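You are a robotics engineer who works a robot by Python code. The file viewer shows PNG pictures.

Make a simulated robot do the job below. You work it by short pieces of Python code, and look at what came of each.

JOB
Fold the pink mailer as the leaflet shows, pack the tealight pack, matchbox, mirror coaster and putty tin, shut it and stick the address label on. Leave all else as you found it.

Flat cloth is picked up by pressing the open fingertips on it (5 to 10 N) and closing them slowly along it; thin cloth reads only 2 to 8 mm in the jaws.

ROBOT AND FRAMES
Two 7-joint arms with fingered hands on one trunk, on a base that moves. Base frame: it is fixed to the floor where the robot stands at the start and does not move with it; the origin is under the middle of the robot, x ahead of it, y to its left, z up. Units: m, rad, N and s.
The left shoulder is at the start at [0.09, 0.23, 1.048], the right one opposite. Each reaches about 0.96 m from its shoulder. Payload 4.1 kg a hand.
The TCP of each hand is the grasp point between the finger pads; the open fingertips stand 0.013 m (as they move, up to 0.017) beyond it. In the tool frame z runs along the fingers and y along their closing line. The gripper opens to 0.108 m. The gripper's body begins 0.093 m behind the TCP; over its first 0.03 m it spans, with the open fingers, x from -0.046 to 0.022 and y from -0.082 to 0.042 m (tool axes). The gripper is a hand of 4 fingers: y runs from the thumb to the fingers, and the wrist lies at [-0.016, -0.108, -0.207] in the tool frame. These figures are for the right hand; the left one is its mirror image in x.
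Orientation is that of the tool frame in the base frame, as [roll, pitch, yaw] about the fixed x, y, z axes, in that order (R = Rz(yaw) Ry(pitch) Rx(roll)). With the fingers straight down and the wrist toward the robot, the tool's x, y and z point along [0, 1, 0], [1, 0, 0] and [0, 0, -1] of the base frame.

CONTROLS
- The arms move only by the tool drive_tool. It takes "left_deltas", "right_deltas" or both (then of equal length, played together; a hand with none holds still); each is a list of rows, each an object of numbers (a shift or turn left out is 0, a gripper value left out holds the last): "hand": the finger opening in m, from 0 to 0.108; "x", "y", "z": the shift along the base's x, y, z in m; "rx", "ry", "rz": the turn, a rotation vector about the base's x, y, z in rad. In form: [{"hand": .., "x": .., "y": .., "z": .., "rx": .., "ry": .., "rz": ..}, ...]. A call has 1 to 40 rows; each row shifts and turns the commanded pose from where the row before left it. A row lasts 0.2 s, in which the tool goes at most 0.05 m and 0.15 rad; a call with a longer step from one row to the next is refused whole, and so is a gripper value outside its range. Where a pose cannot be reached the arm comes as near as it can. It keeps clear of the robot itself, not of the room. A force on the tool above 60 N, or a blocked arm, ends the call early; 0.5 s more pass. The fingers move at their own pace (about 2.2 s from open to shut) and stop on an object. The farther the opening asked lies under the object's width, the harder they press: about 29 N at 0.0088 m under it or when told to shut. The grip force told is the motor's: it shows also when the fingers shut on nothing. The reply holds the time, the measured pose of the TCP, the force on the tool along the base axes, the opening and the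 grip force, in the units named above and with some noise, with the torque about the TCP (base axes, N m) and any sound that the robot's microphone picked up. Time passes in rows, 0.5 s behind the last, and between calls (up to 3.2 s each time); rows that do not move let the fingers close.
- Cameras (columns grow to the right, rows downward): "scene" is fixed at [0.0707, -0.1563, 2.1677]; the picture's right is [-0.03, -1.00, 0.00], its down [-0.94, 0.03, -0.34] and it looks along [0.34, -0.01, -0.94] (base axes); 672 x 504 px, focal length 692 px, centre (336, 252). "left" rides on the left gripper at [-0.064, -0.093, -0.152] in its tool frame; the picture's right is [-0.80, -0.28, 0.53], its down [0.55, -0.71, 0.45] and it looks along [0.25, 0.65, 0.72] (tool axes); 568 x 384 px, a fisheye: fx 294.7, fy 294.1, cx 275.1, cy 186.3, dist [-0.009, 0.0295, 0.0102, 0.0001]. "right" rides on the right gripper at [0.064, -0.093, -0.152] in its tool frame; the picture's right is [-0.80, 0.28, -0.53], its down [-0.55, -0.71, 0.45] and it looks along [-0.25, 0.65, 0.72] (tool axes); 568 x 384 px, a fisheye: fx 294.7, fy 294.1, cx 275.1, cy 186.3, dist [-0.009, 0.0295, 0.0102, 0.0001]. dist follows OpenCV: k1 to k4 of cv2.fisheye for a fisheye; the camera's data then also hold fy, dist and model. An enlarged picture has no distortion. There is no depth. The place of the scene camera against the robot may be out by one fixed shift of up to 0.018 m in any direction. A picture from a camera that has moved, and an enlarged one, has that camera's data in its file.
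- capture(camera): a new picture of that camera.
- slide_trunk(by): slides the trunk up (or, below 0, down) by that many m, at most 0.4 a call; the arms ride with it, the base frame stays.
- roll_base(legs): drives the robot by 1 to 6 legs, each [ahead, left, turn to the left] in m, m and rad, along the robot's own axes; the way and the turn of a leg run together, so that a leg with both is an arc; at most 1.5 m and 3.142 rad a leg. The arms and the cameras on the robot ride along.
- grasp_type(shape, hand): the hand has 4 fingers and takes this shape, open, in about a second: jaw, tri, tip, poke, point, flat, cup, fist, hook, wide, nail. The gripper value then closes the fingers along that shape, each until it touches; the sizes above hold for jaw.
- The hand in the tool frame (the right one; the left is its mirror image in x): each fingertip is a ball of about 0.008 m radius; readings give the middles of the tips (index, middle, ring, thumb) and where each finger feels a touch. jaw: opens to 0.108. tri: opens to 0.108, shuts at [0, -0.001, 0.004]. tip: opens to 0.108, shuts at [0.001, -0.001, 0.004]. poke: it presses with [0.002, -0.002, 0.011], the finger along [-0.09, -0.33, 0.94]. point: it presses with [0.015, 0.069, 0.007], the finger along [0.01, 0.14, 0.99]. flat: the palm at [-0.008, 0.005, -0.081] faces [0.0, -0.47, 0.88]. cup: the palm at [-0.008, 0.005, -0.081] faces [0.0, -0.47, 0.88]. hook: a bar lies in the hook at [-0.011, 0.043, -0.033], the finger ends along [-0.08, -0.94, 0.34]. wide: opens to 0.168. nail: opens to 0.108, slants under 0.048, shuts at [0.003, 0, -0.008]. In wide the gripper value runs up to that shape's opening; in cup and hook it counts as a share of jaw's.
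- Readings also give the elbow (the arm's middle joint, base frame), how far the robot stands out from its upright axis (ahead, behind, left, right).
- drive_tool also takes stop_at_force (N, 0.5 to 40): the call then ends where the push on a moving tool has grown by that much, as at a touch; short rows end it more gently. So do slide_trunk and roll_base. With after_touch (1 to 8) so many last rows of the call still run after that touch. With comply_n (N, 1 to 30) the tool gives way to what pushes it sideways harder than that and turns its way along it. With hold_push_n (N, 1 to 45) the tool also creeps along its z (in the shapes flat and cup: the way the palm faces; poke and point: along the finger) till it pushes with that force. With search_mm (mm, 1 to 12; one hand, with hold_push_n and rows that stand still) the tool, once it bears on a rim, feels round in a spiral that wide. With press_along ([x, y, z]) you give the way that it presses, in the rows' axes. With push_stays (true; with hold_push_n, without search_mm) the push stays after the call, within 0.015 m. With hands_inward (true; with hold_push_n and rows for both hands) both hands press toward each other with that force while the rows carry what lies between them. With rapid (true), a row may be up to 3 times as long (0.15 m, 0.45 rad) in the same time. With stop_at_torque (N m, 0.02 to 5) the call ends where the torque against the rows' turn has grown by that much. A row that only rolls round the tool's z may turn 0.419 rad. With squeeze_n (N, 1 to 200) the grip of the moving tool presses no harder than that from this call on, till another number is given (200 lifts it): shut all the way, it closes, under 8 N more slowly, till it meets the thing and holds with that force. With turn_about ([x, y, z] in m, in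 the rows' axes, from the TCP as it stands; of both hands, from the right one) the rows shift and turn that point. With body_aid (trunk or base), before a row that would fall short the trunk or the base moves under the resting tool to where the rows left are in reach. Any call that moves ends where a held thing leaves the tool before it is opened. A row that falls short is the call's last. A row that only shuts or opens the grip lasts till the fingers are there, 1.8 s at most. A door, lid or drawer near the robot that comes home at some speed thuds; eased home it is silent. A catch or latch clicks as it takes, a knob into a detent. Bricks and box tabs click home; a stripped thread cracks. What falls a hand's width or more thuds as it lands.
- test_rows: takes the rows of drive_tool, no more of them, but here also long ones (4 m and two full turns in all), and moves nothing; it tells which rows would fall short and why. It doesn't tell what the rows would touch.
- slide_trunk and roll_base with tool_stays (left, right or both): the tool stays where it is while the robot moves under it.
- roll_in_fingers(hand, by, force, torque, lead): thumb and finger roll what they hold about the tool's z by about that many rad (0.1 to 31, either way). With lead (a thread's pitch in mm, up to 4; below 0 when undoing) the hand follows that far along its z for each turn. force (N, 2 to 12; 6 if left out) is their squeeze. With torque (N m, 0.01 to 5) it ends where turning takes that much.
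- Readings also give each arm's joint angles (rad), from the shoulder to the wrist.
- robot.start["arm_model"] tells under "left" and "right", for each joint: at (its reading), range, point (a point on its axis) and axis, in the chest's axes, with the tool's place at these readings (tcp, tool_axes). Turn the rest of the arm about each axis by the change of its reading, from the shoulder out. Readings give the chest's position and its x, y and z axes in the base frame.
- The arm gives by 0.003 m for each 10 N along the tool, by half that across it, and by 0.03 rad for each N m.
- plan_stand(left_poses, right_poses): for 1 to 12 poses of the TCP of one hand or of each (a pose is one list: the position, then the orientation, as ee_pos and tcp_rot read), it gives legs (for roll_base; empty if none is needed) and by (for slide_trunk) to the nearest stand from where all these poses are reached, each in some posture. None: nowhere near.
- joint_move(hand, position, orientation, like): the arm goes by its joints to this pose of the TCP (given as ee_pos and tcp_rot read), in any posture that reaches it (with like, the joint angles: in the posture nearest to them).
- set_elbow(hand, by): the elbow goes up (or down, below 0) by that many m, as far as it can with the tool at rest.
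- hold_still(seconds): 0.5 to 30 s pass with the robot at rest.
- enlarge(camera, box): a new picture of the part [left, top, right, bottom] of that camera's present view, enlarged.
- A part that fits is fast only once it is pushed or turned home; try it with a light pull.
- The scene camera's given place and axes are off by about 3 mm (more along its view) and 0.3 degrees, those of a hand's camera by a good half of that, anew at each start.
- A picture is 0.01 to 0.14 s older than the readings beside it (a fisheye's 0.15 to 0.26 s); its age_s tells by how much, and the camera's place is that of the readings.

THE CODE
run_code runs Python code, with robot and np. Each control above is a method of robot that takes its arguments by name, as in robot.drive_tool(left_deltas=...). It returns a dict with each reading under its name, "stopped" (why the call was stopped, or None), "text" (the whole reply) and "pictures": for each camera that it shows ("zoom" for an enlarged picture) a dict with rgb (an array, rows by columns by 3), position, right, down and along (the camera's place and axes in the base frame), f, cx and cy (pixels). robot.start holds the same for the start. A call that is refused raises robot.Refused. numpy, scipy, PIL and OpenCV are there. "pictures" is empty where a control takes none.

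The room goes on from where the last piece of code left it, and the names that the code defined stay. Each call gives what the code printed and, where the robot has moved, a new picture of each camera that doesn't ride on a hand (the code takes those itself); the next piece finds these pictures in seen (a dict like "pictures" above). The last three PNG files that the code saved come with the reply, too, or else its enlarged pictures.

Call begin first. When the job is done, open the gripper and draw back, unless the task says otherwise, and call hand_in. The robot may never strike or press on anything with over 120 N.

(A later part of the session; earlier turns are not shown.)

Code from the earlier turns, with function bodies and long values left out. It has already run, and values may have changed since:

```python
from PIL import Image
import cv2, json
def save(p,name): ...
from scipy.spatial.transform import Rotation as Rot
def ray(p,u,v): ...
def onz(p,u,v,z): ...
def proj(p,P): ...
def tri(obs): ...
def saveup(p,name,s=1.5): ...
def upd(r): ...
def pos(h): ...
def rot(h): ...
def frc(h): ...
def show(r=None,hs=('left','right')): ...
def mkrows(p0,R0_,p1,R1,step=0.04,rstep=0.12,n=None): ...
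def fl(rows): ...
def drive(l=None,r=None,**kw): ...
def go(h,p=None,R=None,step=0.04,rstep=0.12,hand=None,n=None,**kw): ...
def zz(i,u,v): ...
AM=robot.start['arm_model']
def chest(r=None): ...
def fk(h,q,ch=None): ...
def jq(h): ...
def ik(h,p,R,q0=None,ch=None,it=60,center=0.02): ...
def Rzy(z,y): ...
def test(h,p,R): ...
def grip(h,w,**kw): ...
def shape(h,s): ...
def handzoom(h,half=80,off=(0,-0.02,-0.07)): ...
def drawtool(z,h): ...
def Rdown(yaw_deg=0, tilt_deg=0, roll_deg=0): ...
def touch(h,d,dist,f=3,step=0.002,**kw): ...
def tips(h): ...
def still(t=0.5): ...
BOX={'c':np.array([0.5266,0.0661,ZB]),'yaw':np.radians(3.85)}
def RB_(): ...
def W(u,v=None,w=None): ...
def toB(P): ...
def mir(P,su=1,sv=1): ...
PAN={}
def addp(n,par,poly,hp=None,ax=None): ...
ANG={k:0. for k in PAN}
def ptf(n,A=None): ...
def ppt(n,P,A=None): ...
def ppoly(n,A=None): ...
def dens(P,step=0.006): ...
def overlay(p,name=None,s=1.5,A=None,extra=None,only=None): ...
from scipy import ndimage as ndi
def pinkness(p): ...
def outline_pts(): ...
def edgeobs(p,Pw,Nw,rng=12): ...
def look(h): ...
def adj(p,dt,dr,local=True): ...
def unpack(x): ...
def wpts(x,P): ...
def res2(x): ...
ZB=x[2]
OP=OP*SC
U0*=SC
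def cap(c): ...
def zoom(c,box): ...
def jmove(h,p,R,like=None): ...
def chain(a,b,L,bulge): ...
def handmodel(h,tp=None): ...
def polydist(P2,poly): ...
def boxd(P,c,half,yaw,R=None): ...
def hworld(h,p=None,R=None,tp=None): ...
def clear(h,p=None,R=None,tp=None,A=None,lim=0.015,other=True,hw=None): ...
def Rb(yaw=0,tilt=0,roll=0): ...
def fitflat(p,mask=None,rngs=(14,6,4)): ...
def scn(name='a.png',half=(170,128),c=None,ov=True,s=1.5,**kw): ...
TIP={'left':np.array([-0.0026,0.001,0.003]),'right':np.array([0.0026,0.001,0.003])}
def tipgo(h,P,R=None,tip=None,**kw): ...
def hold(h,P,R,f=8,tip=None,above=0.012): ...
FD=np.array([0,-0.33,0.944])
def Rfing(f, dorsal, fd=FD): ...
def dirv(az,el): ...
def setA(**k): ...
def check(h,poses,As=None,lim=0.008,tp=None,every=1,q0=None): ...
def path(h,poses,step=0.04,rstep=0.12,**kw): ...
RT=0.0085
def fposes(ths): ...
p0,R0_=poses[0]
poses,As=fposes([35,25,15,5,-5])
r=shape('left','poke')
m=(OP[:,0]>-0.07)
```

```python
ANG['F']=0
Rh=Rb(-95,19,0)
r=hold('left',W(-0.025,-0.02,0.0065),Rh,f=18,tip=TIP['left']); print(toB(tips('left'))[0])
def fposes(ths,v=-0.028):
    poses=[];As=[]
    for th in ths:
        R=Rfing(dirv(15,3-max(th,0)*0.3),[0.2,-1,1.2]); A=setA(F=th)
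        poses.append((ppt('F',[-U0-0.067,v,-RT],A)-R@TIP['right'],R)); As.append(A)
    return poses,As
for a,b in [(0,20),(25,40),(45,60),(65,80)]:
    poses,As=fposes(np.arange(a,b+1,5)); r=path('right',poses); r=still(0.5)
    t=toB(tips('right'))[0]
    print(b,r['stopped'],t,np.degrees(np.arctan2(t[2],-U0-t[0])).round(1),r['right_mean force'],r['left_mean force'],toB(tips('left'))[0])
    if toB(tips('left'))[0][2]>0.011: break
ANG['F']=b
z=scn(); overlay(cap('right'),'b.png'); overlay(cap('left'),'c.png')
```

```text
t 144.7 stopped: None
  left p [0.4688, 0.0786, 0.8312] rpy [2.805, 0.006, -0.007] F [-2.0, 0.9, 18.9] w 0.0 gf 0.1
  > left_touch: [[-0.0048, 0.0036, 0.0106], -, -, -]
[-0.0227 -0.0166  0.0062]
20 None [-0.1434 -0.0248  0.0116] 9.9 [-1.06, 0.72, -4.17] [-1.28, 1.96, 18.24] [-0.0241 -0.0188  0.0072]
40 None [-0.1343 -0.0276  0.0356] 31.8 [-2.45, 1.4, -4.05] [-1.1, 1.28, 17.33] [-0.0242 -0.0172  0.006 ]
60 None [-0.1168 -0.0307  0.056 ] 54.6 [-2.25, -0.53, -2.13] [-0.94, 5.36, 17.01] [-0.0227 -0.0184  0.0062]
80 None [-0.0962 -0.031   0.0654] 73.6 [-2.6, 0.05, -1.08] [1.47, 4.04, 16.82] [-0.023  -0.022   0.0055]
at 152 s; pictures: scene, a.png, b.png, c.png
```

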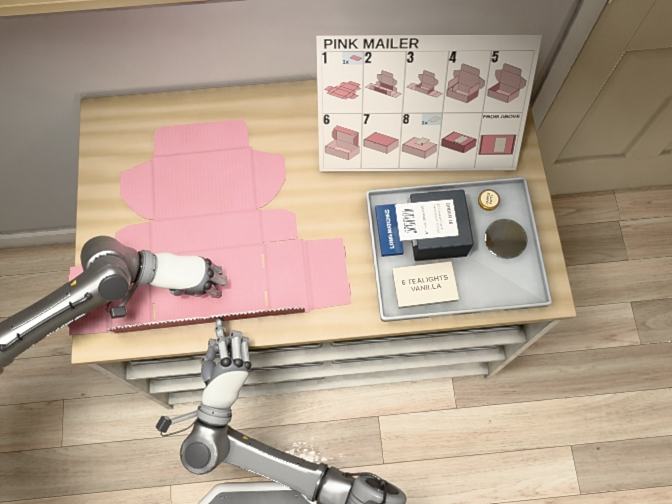

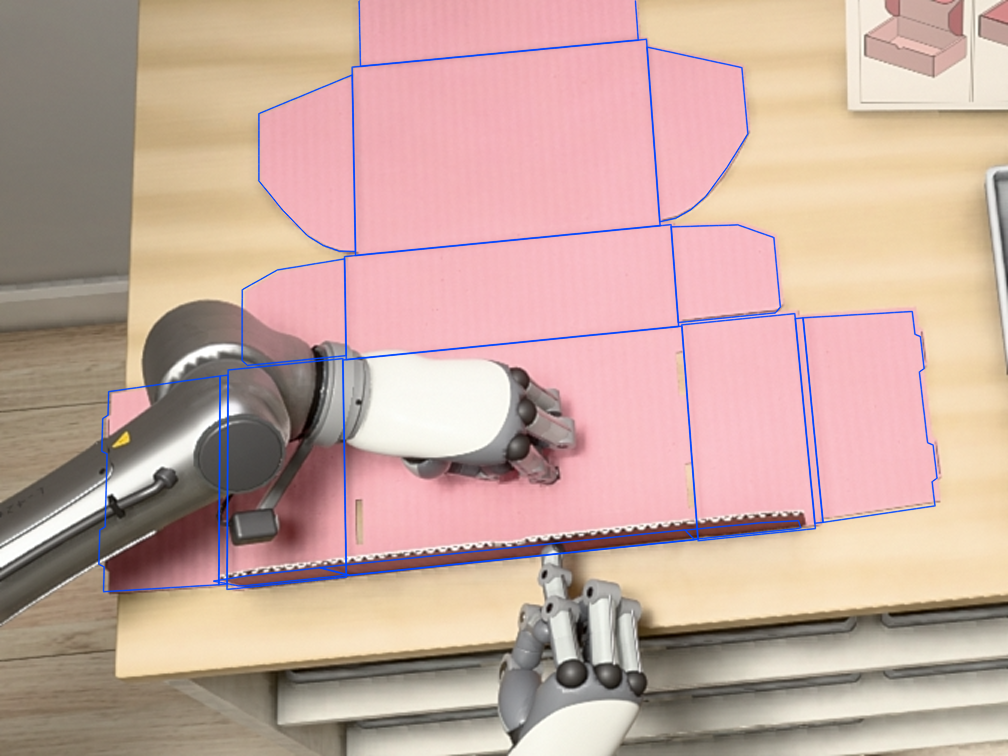

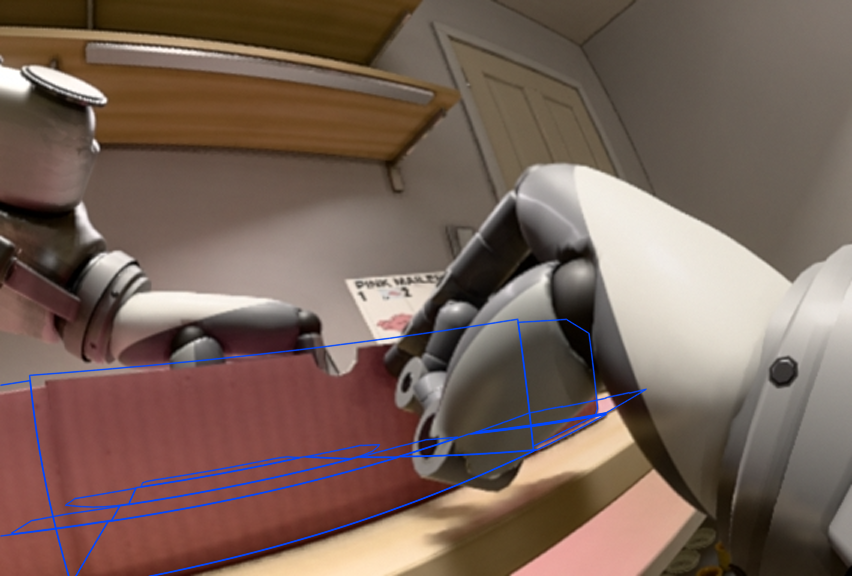

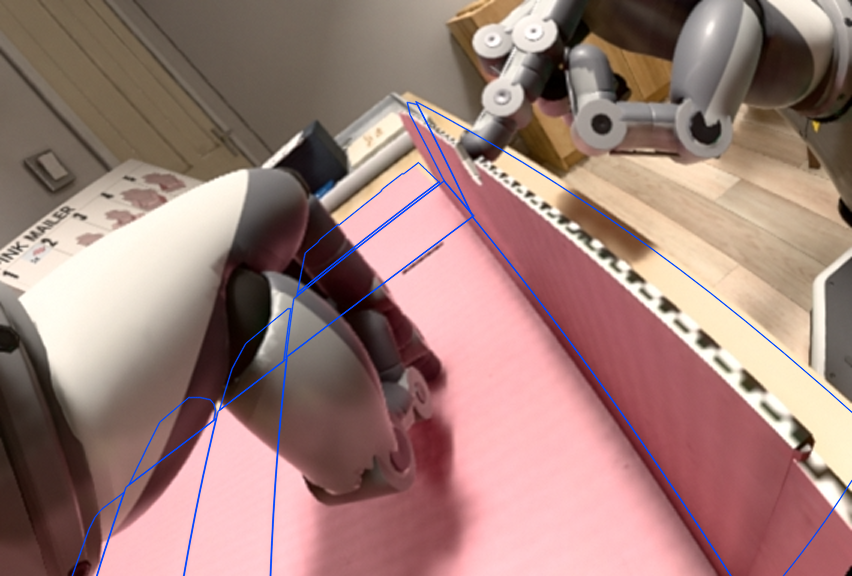

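```python
poses,As=fposes([70,55,40,30]); r=path('right',poses); r=still(1.0); show(r)
fitflat(cap('scene'),OP[:,0]>-0.07,rngs=(6,4))
def arcs(p,items,name,s=1.5,rng=range(0,181,10),ov=True):
    im=overlay(p,None,s) if ov else cv2.resize(np.asarray(p['rgb']).astype(np.uint8),None,fx=s,fy=s,interpolation=cv2.INTER_CUBIC)
    for hinge,pn,pt in items:
        for a in rng:
            q=((proj(p,ppt(pn,pt,setA(**{hinge:a})))+0.5)*s-0.5)[0]
            if abs(q).max()>5000: continue
            cv2.circle(im,(int(q[0]),int(q[1])),2,(0,160,0),-1)
            if a%30==0: cv2.putText(im,str(a),(int(q[0])+4,int(q[1])),cv2.FONT_HERSHEY_SIMPLEX,0.45,(0,110,0),1,cv2.LINE_AA)
    Image.fromarray(im).save(name)
ANG['F']=55
z=scn(); it=[('F','F',PAN['F']['poly'][1]),('F','F',PAN['F']['poly'][2])]
arcs(z,it,'a.png'); arcs(cap('left'),it,'c.png',2)
```

```text
t 155.6 stopped: None
  left p [0.4693, 0.0791, 0.8312] rpy [2.803, 0.004, -0.006] F [2.0, 1.7, 17.7] w 0.0 gf 0.0
  right p [0.3492, 0.0544, 0.8449] rpy [1.366, -0.711, 1.829] F [-1.0, 0.2, 0.1] w 0.0 gf 0.0
  > left_touch: [[-0.0045, 0.007, 0.0114], -, -, -]
fit [0.4895 0.0938 0.0879] 217 0.2440650178106102
at 156 s; pictures: scene, a.png, c.png
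```

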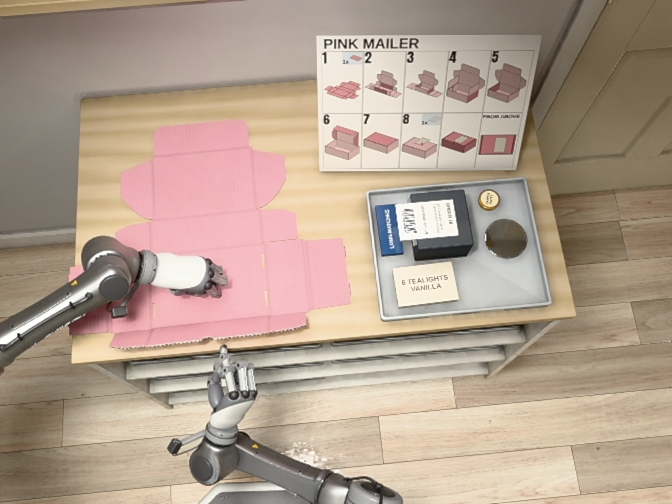

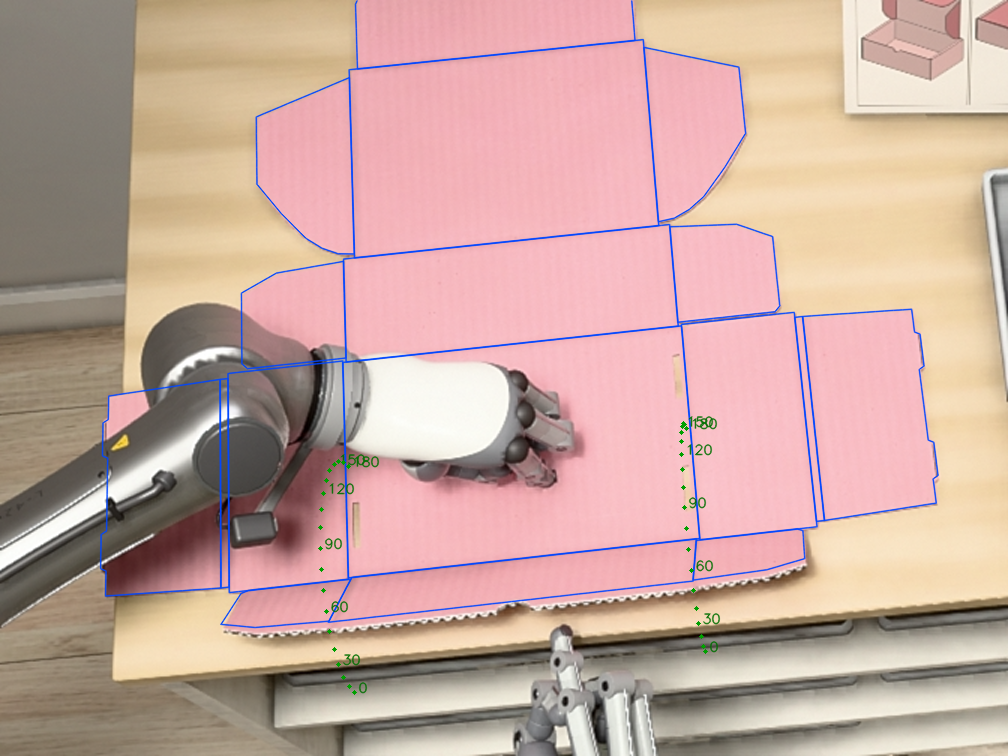

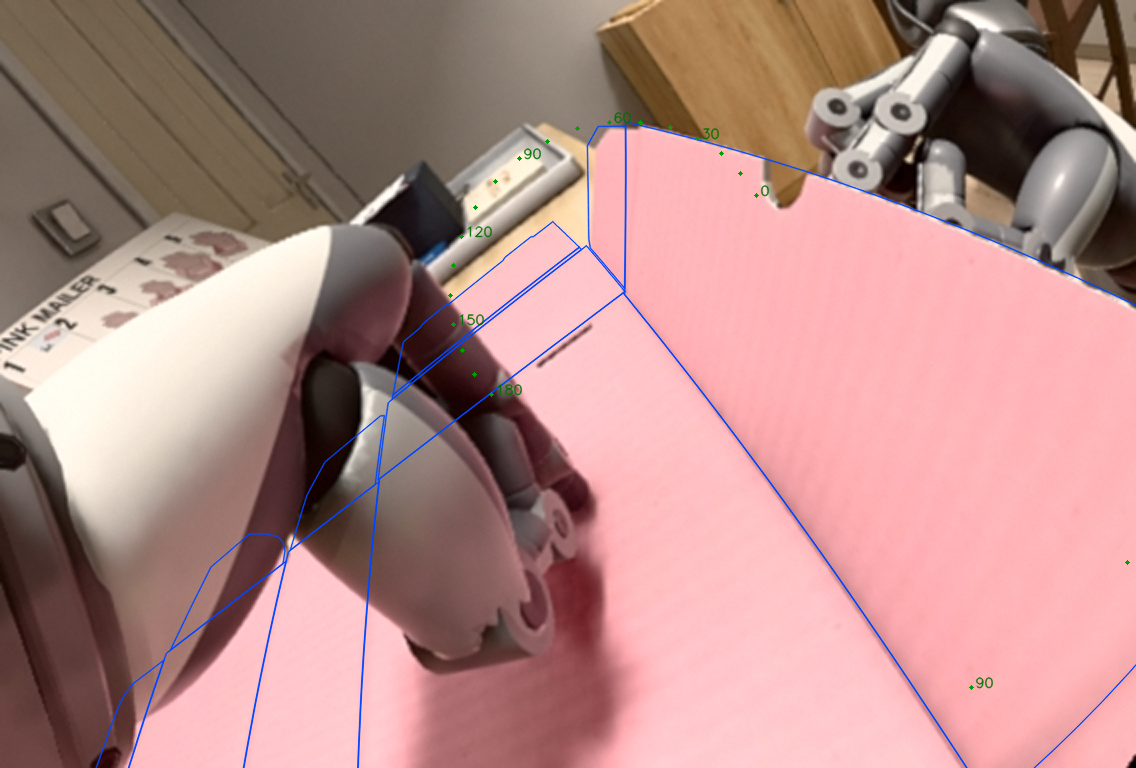

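```python
ANG['F']=52
r=go('left',pos('left')+[0,0,0.012])
r=hold('left',W(0.025,-0.025,0.0065),Rb(-95,19,0),f=15,tip=TIP['left'],above=0.01)
RT=0.0125
def fposes(ths,v=-0.028):
    poses=[];As=[]
    for th in ths:
        R=Rfing(dirv(15,3-max(th,0)*0.3),[0.2,-1,1.2]); A=setA(F=th)
        poses.append((ppt('F',[-U0-0.065,v,-RT],A)-R@TIP['right'],R)); As.append(A)
    return poses,As
poses,As=fposes(np.arange(50,126,7.5)); check('right',poses,As,every=3); print(clear('left',A=As[-1],lim=0.03))
r=path('right',poses); r=still(1.5); print(r['stopped'],toB(tips('right'))[0],r['right_mean force'],r['left_mean force'])
it=[('F','F',PAN['F']['poly'][1]),('F','F',PAN['F']['poly'][2])]
ANG['F']=125; arcs(cap('left'),it,'b.png',1.5)
poses,As=fposes([115,100,85,70]); r=path('right',poses); r=still(1.0)
ANG['F']=90; fitflat(cap('scene'),OP[:,0]>-0.03,rngs=(6,4))
z=scn(); arcs(z,it,'a.png'); arcs(cap('left'),it,'c.png',1.5)
```

```text
t 161.3 stopped: None
  left p [0.5191, 0.0729, 0.8328] rpy [2.799, -0.009, 0.004] F [-1.4, 2.6, 15.8] w 0.0 gf 0.0
  > left_touch: [[-0.005, 0.005, 0.0112], -, -, -]
0  mg0.37@7 {'F': (2, 'idx2')}
3  mg0.52@7 {'F': (2, 'idx2')}
6  mg0.52@2 {'F': (2, 'idx2')}
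9  mg0.47@2 {'F': (2, 'idx2')}
10  mg0.45@2 {'F': (2, 'idx2')}
{'table': (1, 'idx2'), 'base': (-1, 'idx2')}
None [-0.0494 -0.028   0.0615] [-2.36, 0.33, 1.34] [-0.36, 1.07, 15.13]
fit [0.4895 0.0938 0.0878] 190 0.2469384269955183
at 169 s; pictures: scene, b.png, a.png, c.png
```

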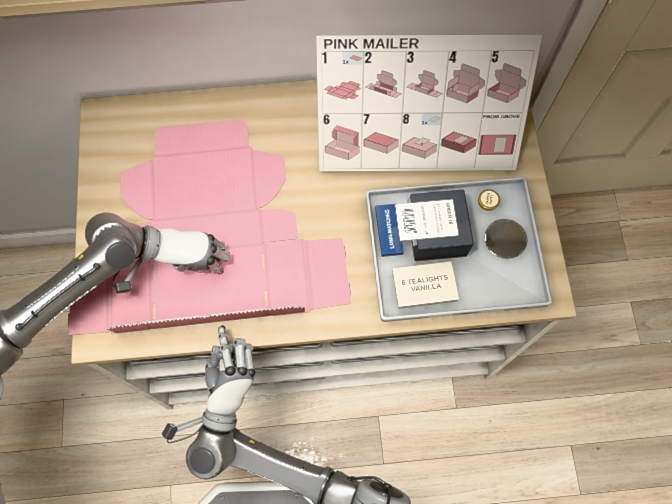

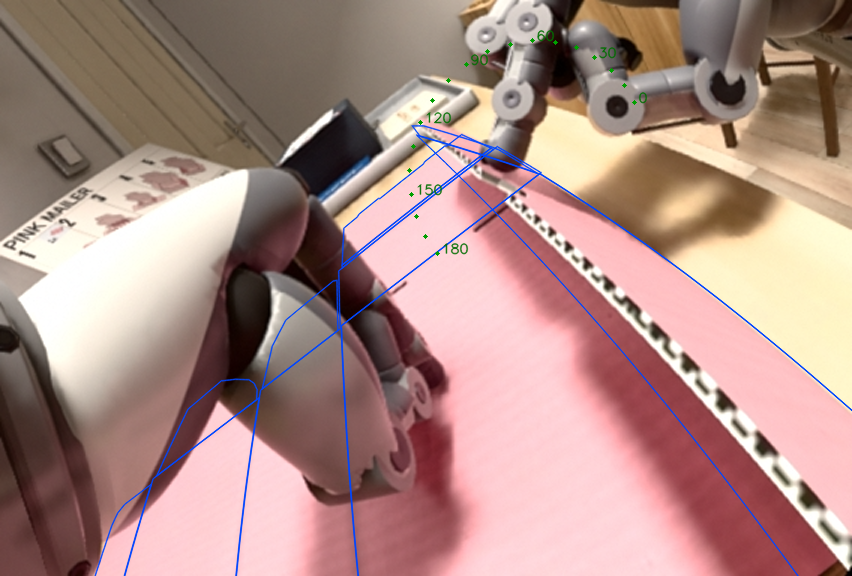

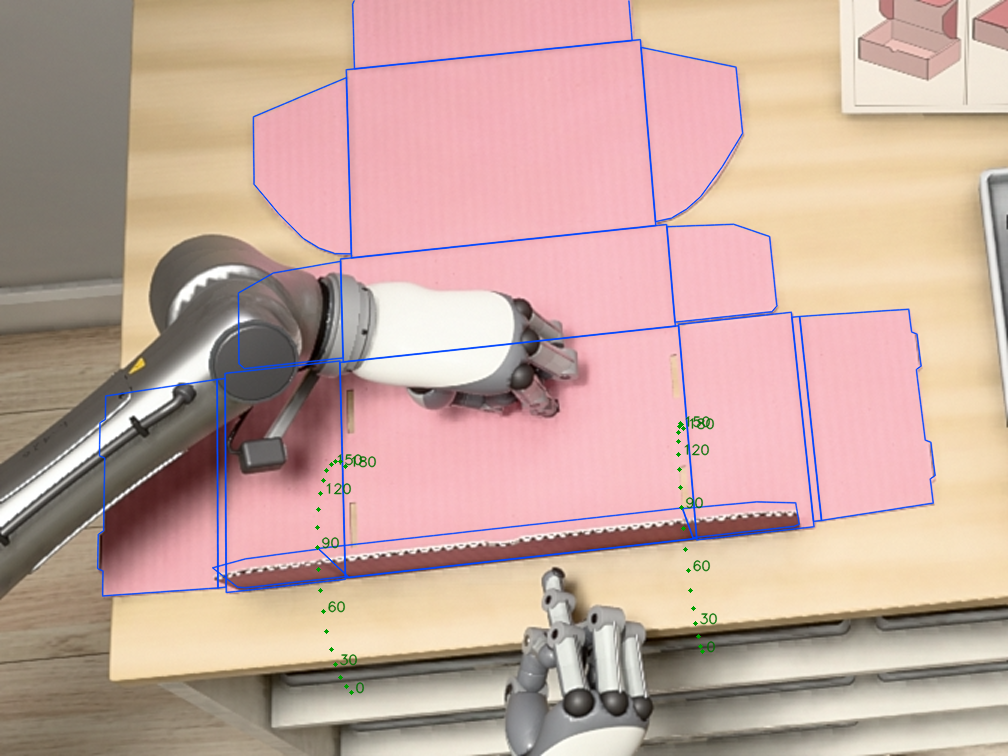

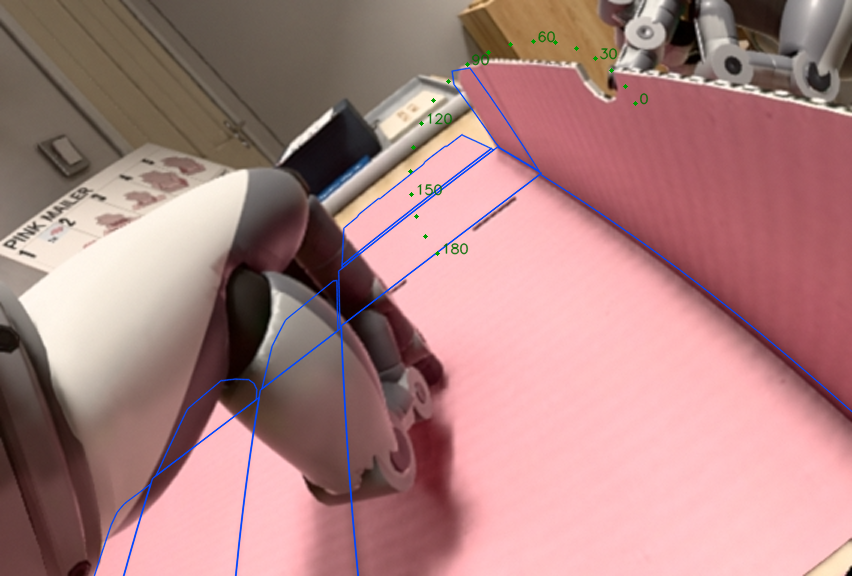

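```python
poses,As=fposes([85,100,110,120,127,134]); print(clear('left',A=As[-1],lim=0.02))
r=path('right',poses); r=still(1.5); print(r['stopped'],toB(tips('right'))[0],r['right_mean force'],r['left_mean force'])
poses,As=fposes([120,105,90,75]); r=path('right',poses); r=still(2.0)
z=scn(); arcs(z,it,'a.png'); arcs(cap('left'),it,'c.png',1.5)
```

```text
{'table': (0, 'idx2'), 'base': (-2, 'idx2')}
None [-0.0426 -0.0286  0.056 ] [-2.95, 0.26, 1.24] [-0.46, 4.5, 14.34]
at 175 s; pictures: scene, a.png, c.png
```

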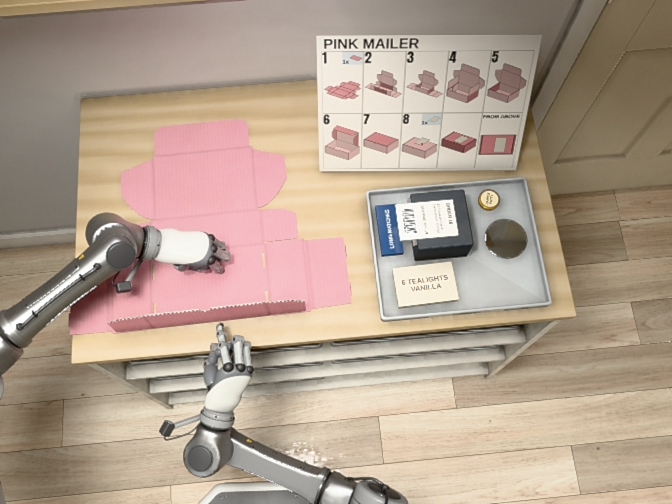

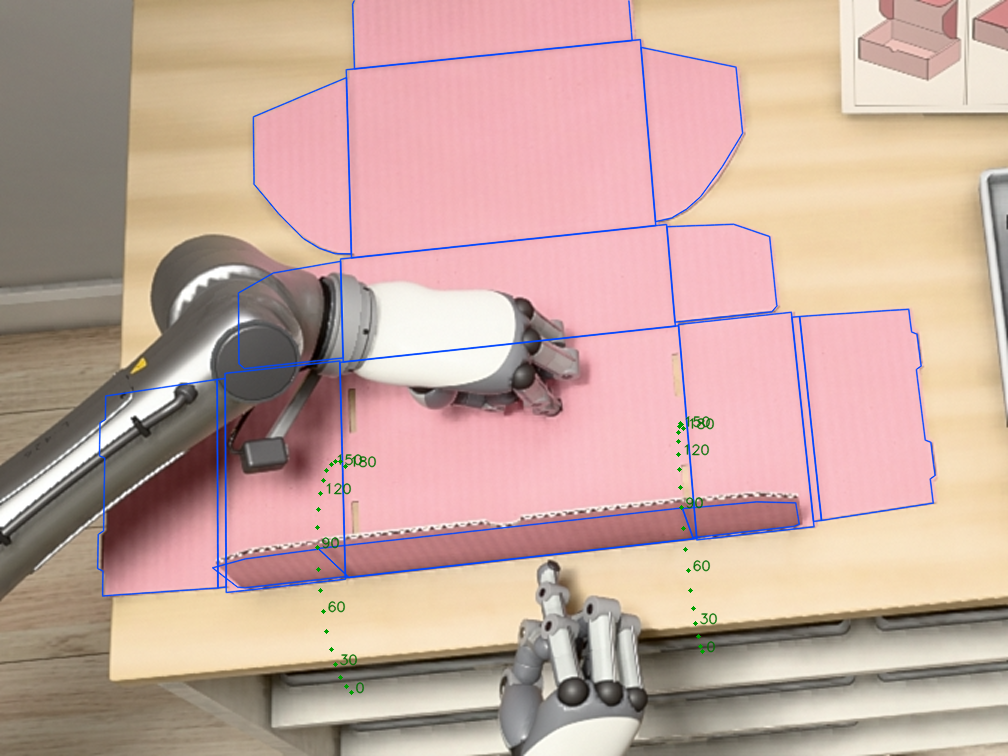

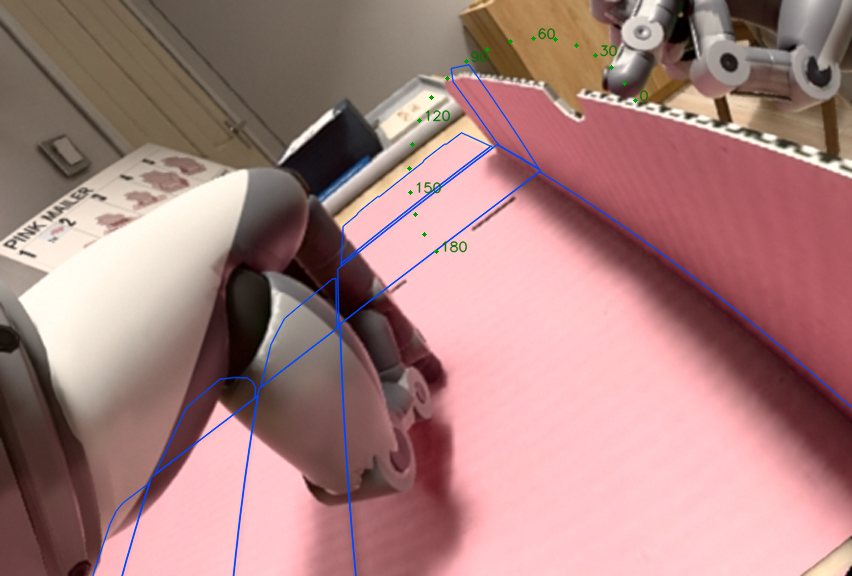

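```python
ANG['F']=96
r=go('left',pos('left')+[0,0,0.12]); 
p=pos('right'); r=path('right',[(p+[-0.05,-0.02,0.03],rot('right')),(W(-0.12,-0.16,0.16),Rb(50,40))]); show(r); print(jq('right'))
A=setA(B=128,lid=8)
S_,nm_=handmodel('right'); best=[]
rs=np.random.RandomState(0)
body=np.array([n!='idx2' for n in nm_])
def minclear(P,r,A,names):
    PB=toB(P); m=1
    for n in names:
        Rn,t=ptf(n,A); Q=(PB-t)@Rn; m=min(m,(np.hypot(polydist(Q[:,:2],PAN[n]['poly']),Q[:,2]+0.001)-r-0.001).min())
    return m
for k in range(2500):
    u=rs.uniform(-0.055,0.03);v=rs.uniform(-0.11,0.0);hd=rs.uniform(0,100);tl=rs.uniform(5,40);ro=rs.uniform(-25,25)
    R=Rb(hd,tl,ro); P=S_[:,:3]@R.T+W(u,v,0.0065)-R@TIP['right']
    m=min(minclear(P,S_[:,3],A,['F','eFR','B','lid','wR','eBR','T']),(P[body,2]-S_[body,3]-ZB).min()+0.005)
    best.append((m,u,v,hd,tl,ro))
best.sort(reverse=True); print(np.array(best[:12]))
```

```text
t 180.2 stopped: None
  left p [0.5189, 0.0708, 0.9447] rpy [2.807, -0.007, 0.003] F [-0.9, -0.2, -0.4] w 0.0 gf 0.1
  right p [0.384, -0.0747, 0.9834] rpy [2.438, -0.005, 2.524] F [-0.2, 0.5, 0.6] w 0.0 gf 0.1
[ 0.642  1.337 -0.979  2.154 -1.021 -0.002  2.274]
[[ -0.0062  -0.0252  -0.0805   6.1889  33.7456  -6.0167]
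 [ -0.0064  -0.0181  -0.0583  20.9234  30.8634 -24.47  ]
 [ -0.0065  -0.0291  -0.014    6.2557  22.2713   7.7342]
 [ -0.0065  -0.0512  -0.0827  19.2881  12.5314  -8.0441]
 [ -0.0065  -0.0458  -0.0015   5.0026  14.8352  18.467 ]
 [ -0.0066  -0.0513  -0.0897  23.719   11.4227  12.7392]
 [ -0.0066  -0.0539  -0.0392  17.2105   7.1597  21.6885]
 [ -0.0066  -0.0253  -0.0266  13.023   28.5276 -22.8487]
 [ -0.0066  -0.0507  -0.0637  25.6975  14.3442  14.5727]
 [ -0.0067  -0.0003  -0.0198   2.0559  38.59    -3.4869]
 [ -0.0067  -0.0266  -0.0102   7.9356  31.7686  -0.5145]
 [ -0.0067  -0.0494  -0.0999  24.9506  14.6852   8.8744]]
at 180 s; pictures: scene
```

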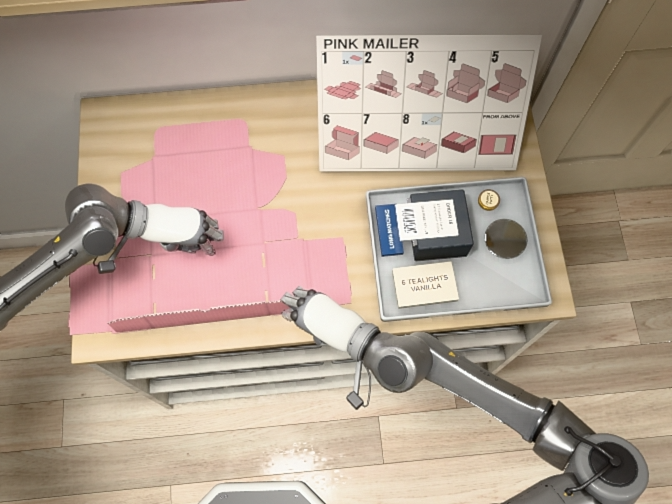

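```python
r=go('left',W(0.05,0.33,0.20),Rb(-70,10)); 
r=shape('right','jaw'); r=grip('right',0.04); print(r['right_fingertips'])
fitflat(cap('scene'),OP[:,0]>-0.03,rngs=(6,4))
Pg=ppt('F',[-U0-0.055,-0.04,-0.0015]); Rg=Rb(0,0)
print(clear('right',Pg,Rg,lim=0.02))
r=path('right',[(Pg+[0,0,0.07],Rg)]); show(r,['right']); print(jq('right'))
r=go('right',Pg,Rg,step=0.02); show(r,['right'])
overlay(cap('right'),'b.png')
r=grip('right',0.0,squeeze_n=8); r=still(0.6); show(r,['right']); print(r['right_fingertips'])
z=scn(); overlay(cap('right'),'c.png')
```

```text
[[0.0093, 0.0284, 0.0044], [-0.0097, 0.0281, 0.0046], [-0.0268, 0.0282, -0.0002], [-0.0021, -0.0278, 0.0033]]
fit [0.4902 0.0926 0.089 ] 237 0.24413822043143582
{'F': (19, 'ring2')}
t 188.9 stopped: None
  right p [0.4197, 0.0463, 0.9462] rpy [3.139, -0.003, 1.664] F [0.5, 0.1, -0.2] w 0.0418 gf 0.1
[ 1.899  0.726 -1.986  2.267  0.826 -1.11   2.129]
t 190.7 stopped: None
  right p [0.422, 0.0468, 0.8762] rpy [-3.138, 0.001, 1.658] F [-0.1, 0.1, 0.1] w 0.0418 gf 0.1
t 193.6 stopped: None
  right p [0.422, 0.0468, 0.8763] rpy [-3.138, 0.001, 1.66] F [0.4, -0.7, 0.0] w 0.0027 gf 7.9
  > right_touch: [[0.0077, -0.002, 0.0029], [-0.01, -0.0018, 0.0023], [-0.0276, -0.0024, 0.0015], [0.0009, -0.0049, 0.0023]]
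[[0.008, 0.005, 0.0033], [-0.0102, 0.0038, 0.0029], [-0.0278, 0.0038, 0.0011], [0.0008, -0.0111, 0.0032]]
at 194 s; pictures: scene, b.png, a.png, c.png
```

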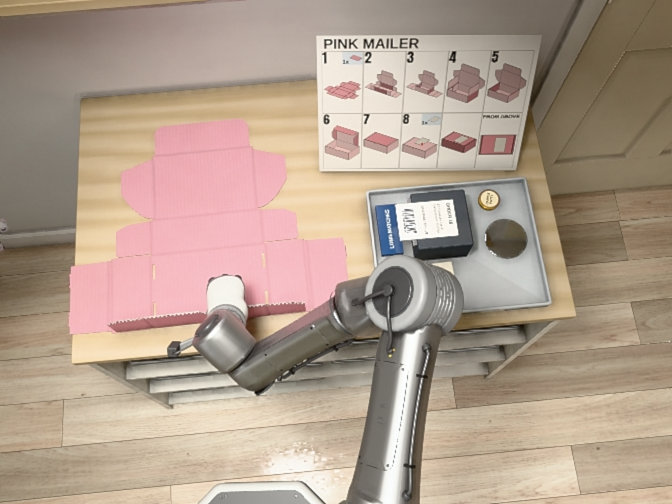

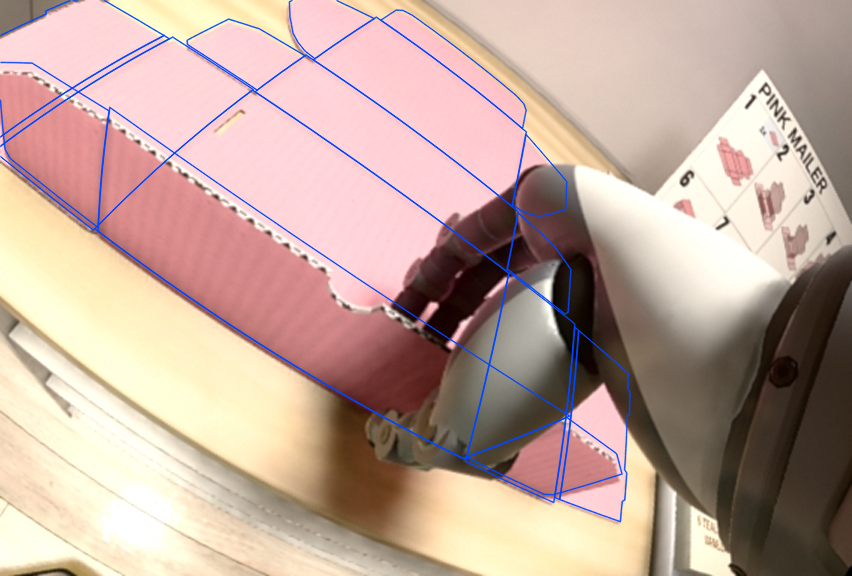

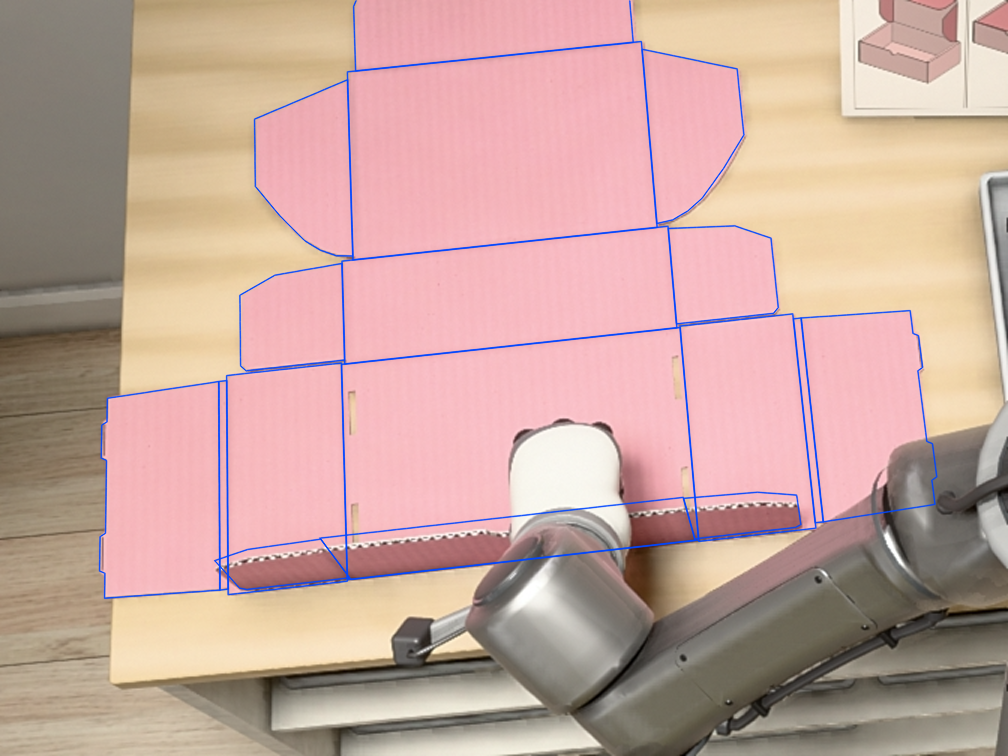

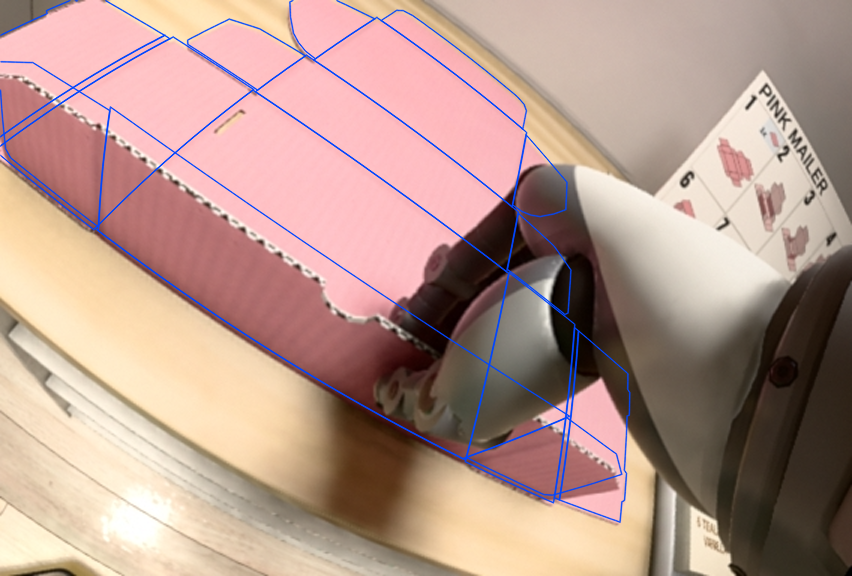

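```python
def movebox(h,dc,dyaw=0,step=0.008,lift=0.0005):
    Rz=Rot.from_euler('z',dyaw).as_matrix(); c1=BOX['c']+np.r_[dc,0]
    p1=c1+Rz@(pos(h)-BOX['c'])+[0,0,lift]
    r=go(h,p1,Rz@rot(h),step=step,rstep=0.03); BOX['c']=c1; BOX['yaw']+=dyaw; return r
r=upd(robot.set_elbow(hand='right',by=-0.12)); print(r['right_elbow'],jq('right'))
r=movebox('right',[-0.025,0.108],0.02); show(r,['right']); still()
ANG['F']=93
fitflat(cap('scene'),OP[:,0]>0.0,rngs=(12,6,4)); z=scn()
```

```text
[0.3122, -0.3184, 1.1529] [ 1.396  0.695 -1.637  2.197  0.642 -1.428  1.88 ]
t 198.2 stopped: None
  right p [0.3977, 0.1522, 0.8774] rpy [-3.141, 0.009, 1.679] F [-0.8, -0.6, -0.6] w 0.0002 gf 8.2
  > right_touch: [[0.0101, -0.0005, 0.0037], [-0.0076, -0.0044, 0.0025], -, [-0.0012, -0.004, 0.0021]]
fit [0.4739 0.193  0.1178] 17 0.4808064662622036
at 199 s; pictures: scene, a.png
```

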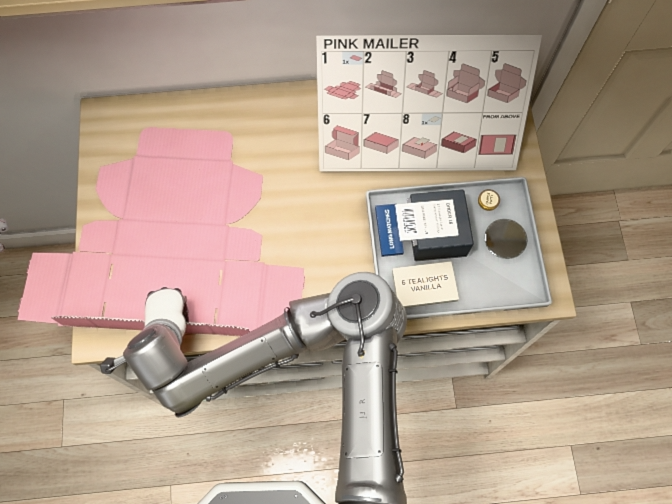

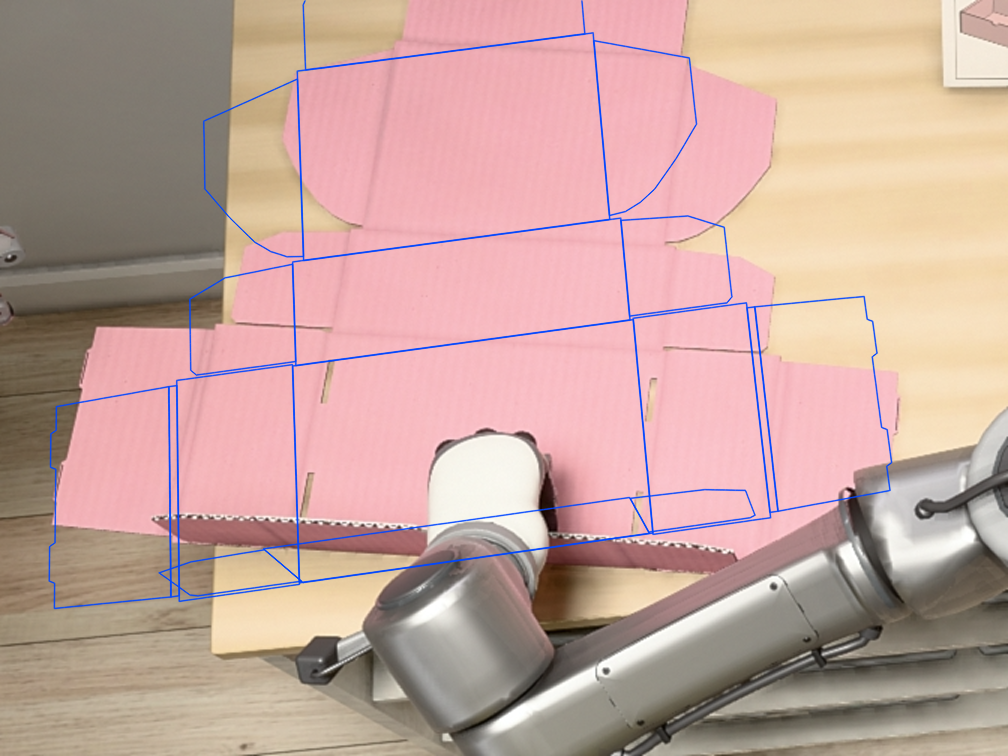

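```python
from scipy.optimize import minimize
def fitmask(p,names=None,start=None,free=(),thr=-0.06,verbose=True):
    k=ndi.gaussian_filter((pinkness(p)>thr).astype(float),2.0)
    a=np.asarray(p['rgb']).astype(float); pk=((a[...,0]-a[...,1])>28)&(pinkness(p)>thr); k=ndi.gaussian_filter(pk.astype(float),2.5)
    pts=[]
    for n in (names or PAN):
        R,t=ptf(n); pts.append(dens(PAN[n]['poly'],0.01)@R.T+t)
    pts=np.vstack(pts)
    def f(x):
        q=proj(p,pts@Rot.from_euler('z',x[2]*4).as_matrix().T+np.r_[x[:2],ZB]); return -ndi.map_coordinates(k,[q[:,1],q[:,0]],order=1).mean()
    best=None
    for dy in (-0.2,-0.1,0,0.1,0.2):
        x0=np.r_[BOX['c'][:2],(BOX['yaw']+dy)/4]
        s=minimize(f,x0,method='Nelder-Mead',options=dict(initial_simplex=np.vstack([x0,x0+np.eye(3)*0.015]),xatol=2e-4,fatol=1e-4))
        if best is None or s.fun<best.fun: best=s
    BOX['c'][:2]=best.x[:2]; BOX['yaw']=best.x[2]*4
    if verbose: print('mask fit',BOX,best.fun)
S=cap('scene'); fitmask(S); fitflat(S,OP[:,0]>0.0,rngs=(6,4))
r=go('right',pos('right'),Rot.from_euler('z',0.42).as_matrix()@rot('right'),rstep=0.03); still(); show(r if 0 else None,['right'])
BOX['yaw']+=0.25
S=cap('scene'); fitmask(S); fitflat(S,OP[:,0]>0.0,rngs=(6,4)); z=scn()
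```

```text
mask fit {'c': array([0.4838, 0.1696, 0.8226]), 'yaw': np.float64(-0.054401207548551045)} -0.7931870274217457
fit [ 0.4748  0.1864 -0.0888] 209 0.23634649186996196
t 202.5 stopped: None
  right p [0.3963, 0.1516, 0.8776] rpy [-3.139, 0.0, 2.098] F [0.4, -0.3, -1.0] w 0.0005 gf 8.5
  > right_touch: [[0.0095, 0.0001, 0.0048], [-0.009, -0.0034, 0.0026], -, [-0.0013, -0.0054, 0.0033]]
mask fit {'c': array([0.4694, 0.2026, 0.8226]), 'yaw': np.float64(0.32696549654376245)} -0.8043695806119051
fit [0.4561 0.2127 0.2925] 177 0.1947535120492611
at 202 s; pictures: scene, a.png
```

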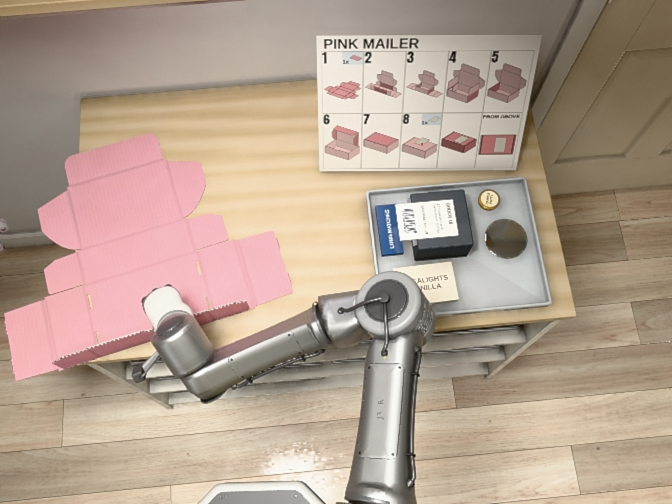

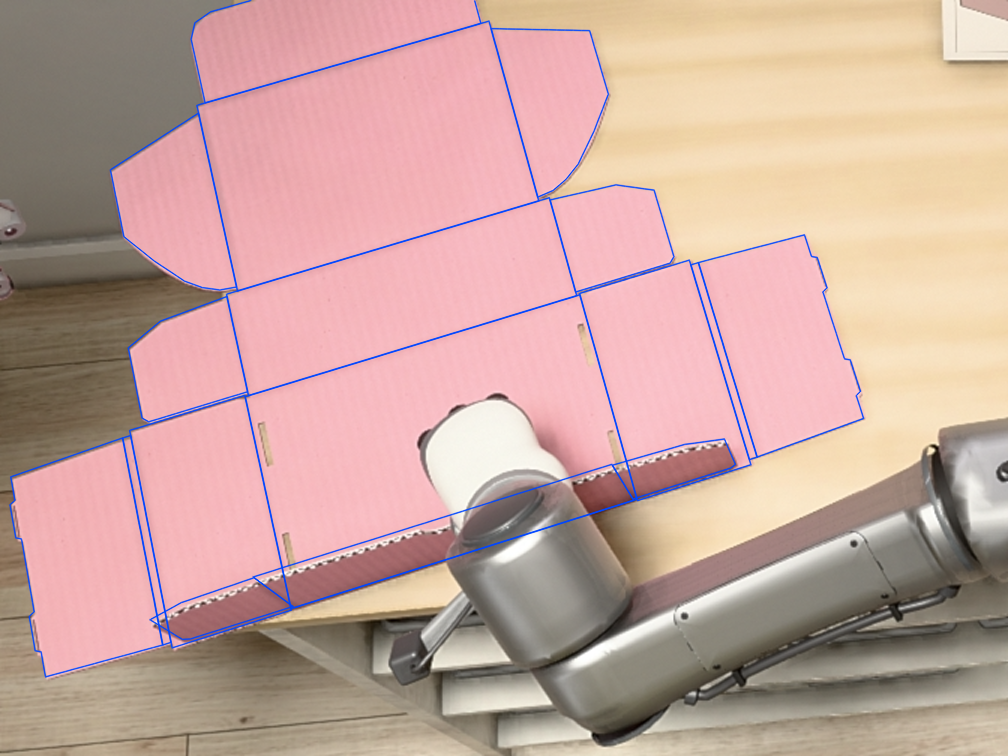

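```python
r=grip('right',0.04); r=go('right',pos('right')+[0,0,0.09],step=0.02); r=shape('right','poke')
r=upd(robot.roll_base(legs=[[0.02,0.14,0.0]],tool_stays='both')); show(r); print(r['robot x, y, heading'],jq('left'),jq('right'))
def rodr(a,t):
    K=np.array([[0,-a[2],a[1]],[a[2],0,-a[0]],[-a[1],a[0],0]]); return np.eye(3)+np.sin(t)*K+(1-np.cos(t))*(K@K)
AMn={h:(np.array(AM[h]['point']),np.array(AM[h]['axis'])/np.linalg.norm(AM[h]['axis'],axis=1)[:,None],np.array(AM[h]['at']),np.array(AM[h]['tcp']),np.array(AM[h]['tool_axes']).T,np.array(AM[h]['range'])) for h in AM}
def fk(h,q,ch=None):
    P,Ax,at,tcp,TA,_=AMn[h]; c,A=ch or chest(); R=A.copy();t=c.copy();pts=np.empty((7,3));axs=np.empty((7,3))
    for i in range(7):
        pts[i]=R@P[i]+t;axs[i]=R@Ax[i]; R=R@rodr(Ax[i],q[i]-at[i]); t=pts[i]-R@P[i]
    return R@tcp+t,R@TA,pts,axs
def logR(R):
    v=np.array([R[2,1]-R[1,2],R[0,2]-R[2,0],R[1,0]-R[0,1]])/2; s=np.linalg.norm(v); c=(np.trace(R)-1)/2
    return v*np.arctan2(s,c)/max(s,1e-9)
def ik(h,p,R,q0=None,ch=None,it=30,center=0.02):
    ch=ch or chest(); q=np.array(jq(h) if q0 is None else q0,float); rg=AMn[h][5]; lo=rg[:,0]+0.03;hi=rg[:,1]-0.03
    for k in range(it):
        T,RT_,pts,axs=fk(h,q,ch); e=np.r_[p-T,0.3*logR(R@RT_.T)]
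        if np.linalg.norm(e)<3e-4 and k>5: break
        J=np.vstack([np.cross(axs,T-pts).T,0.3*axs.T]); Ji=J.T@np.linalg.inv(J@J.T+3e-4*np.eye(6))
        g=-((q-(lo+hi)/2)/((hi-lo)/2))**5
        dq=Ji@e+((g-Ji@(J@g))*0.25 if k<it-8 and (k<5 or np.linalg.norm(e)>0.002) else 0)
        dq*=min(1,0.4/max(np.abs(dq).max(),1e-9)); q=np.clip(q+dq,lo,hi)
    return q,np.linalg.norm(e[:3]),np.linalg.norm(e[3:])/0.3
Rh=Rb(55,19); print(clear('right',W(0.005,0.05,0.0065)-Rh@TIP['right'],Rh,A=setA(B=100,lid=8),lim=0.03))
r=tipgo('right',W(0.005,0.05,0.13),Rh)
S=cap('scene'); fitflat(S,OP[:,0]>0.0,rngs=(8,4))
r=hold('right',W(0.005,0.05,0.0065),Rh,f=15,tip=TIP['right']); print(jq('right'),r['right_elbow'])
```

```text
t 211.0 stopped: None
  left p [0.5098, 0.4288, 1.0214] rpy [2.97, 0.005, 0.436] F [0.4, -0.1, -0.2] w 0.0 gf 0.1
  right p [0.3975, 0.1519, 0.9674] rpy [-3.139, 0.0, 2.101] F [-0.2, -0.7, -0.1] w 0.0 gf 0.1
[-0.1208, 0.1871, 0.0] [ 1.002  1.288 -0.796  1.948  1.841 -0.934 -0.344] [ 1.47   0.965 -1.553  2.429  0.754 -1.164  1.47 ]
{'table': (0, 'idx2'), 'base': (-2, 'idx2'), 'F': (19, 'th0'), 'B': (18, 'ring0'), 'lid': (4, 'palm')}
fit [0.4556 0.213  0.2983] 183 0.258383435697334
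t 218.2 stopped: None
  right p [0.4478, 0.2604, 0.8327] rpy [2.808, 0.001, 2.824] F [0.1, -1.5, 13.5] w 0.0 gf 0.1
  > right_touch: [[0.0051, 0.0056, 0.0117], -, -, -]
[ 1.129  0.735 -1.567  1.909  0.529 -0.325  0.73 ] [0.2966, -0.217, 1.0767]
at 218 s; pictures: scene
```

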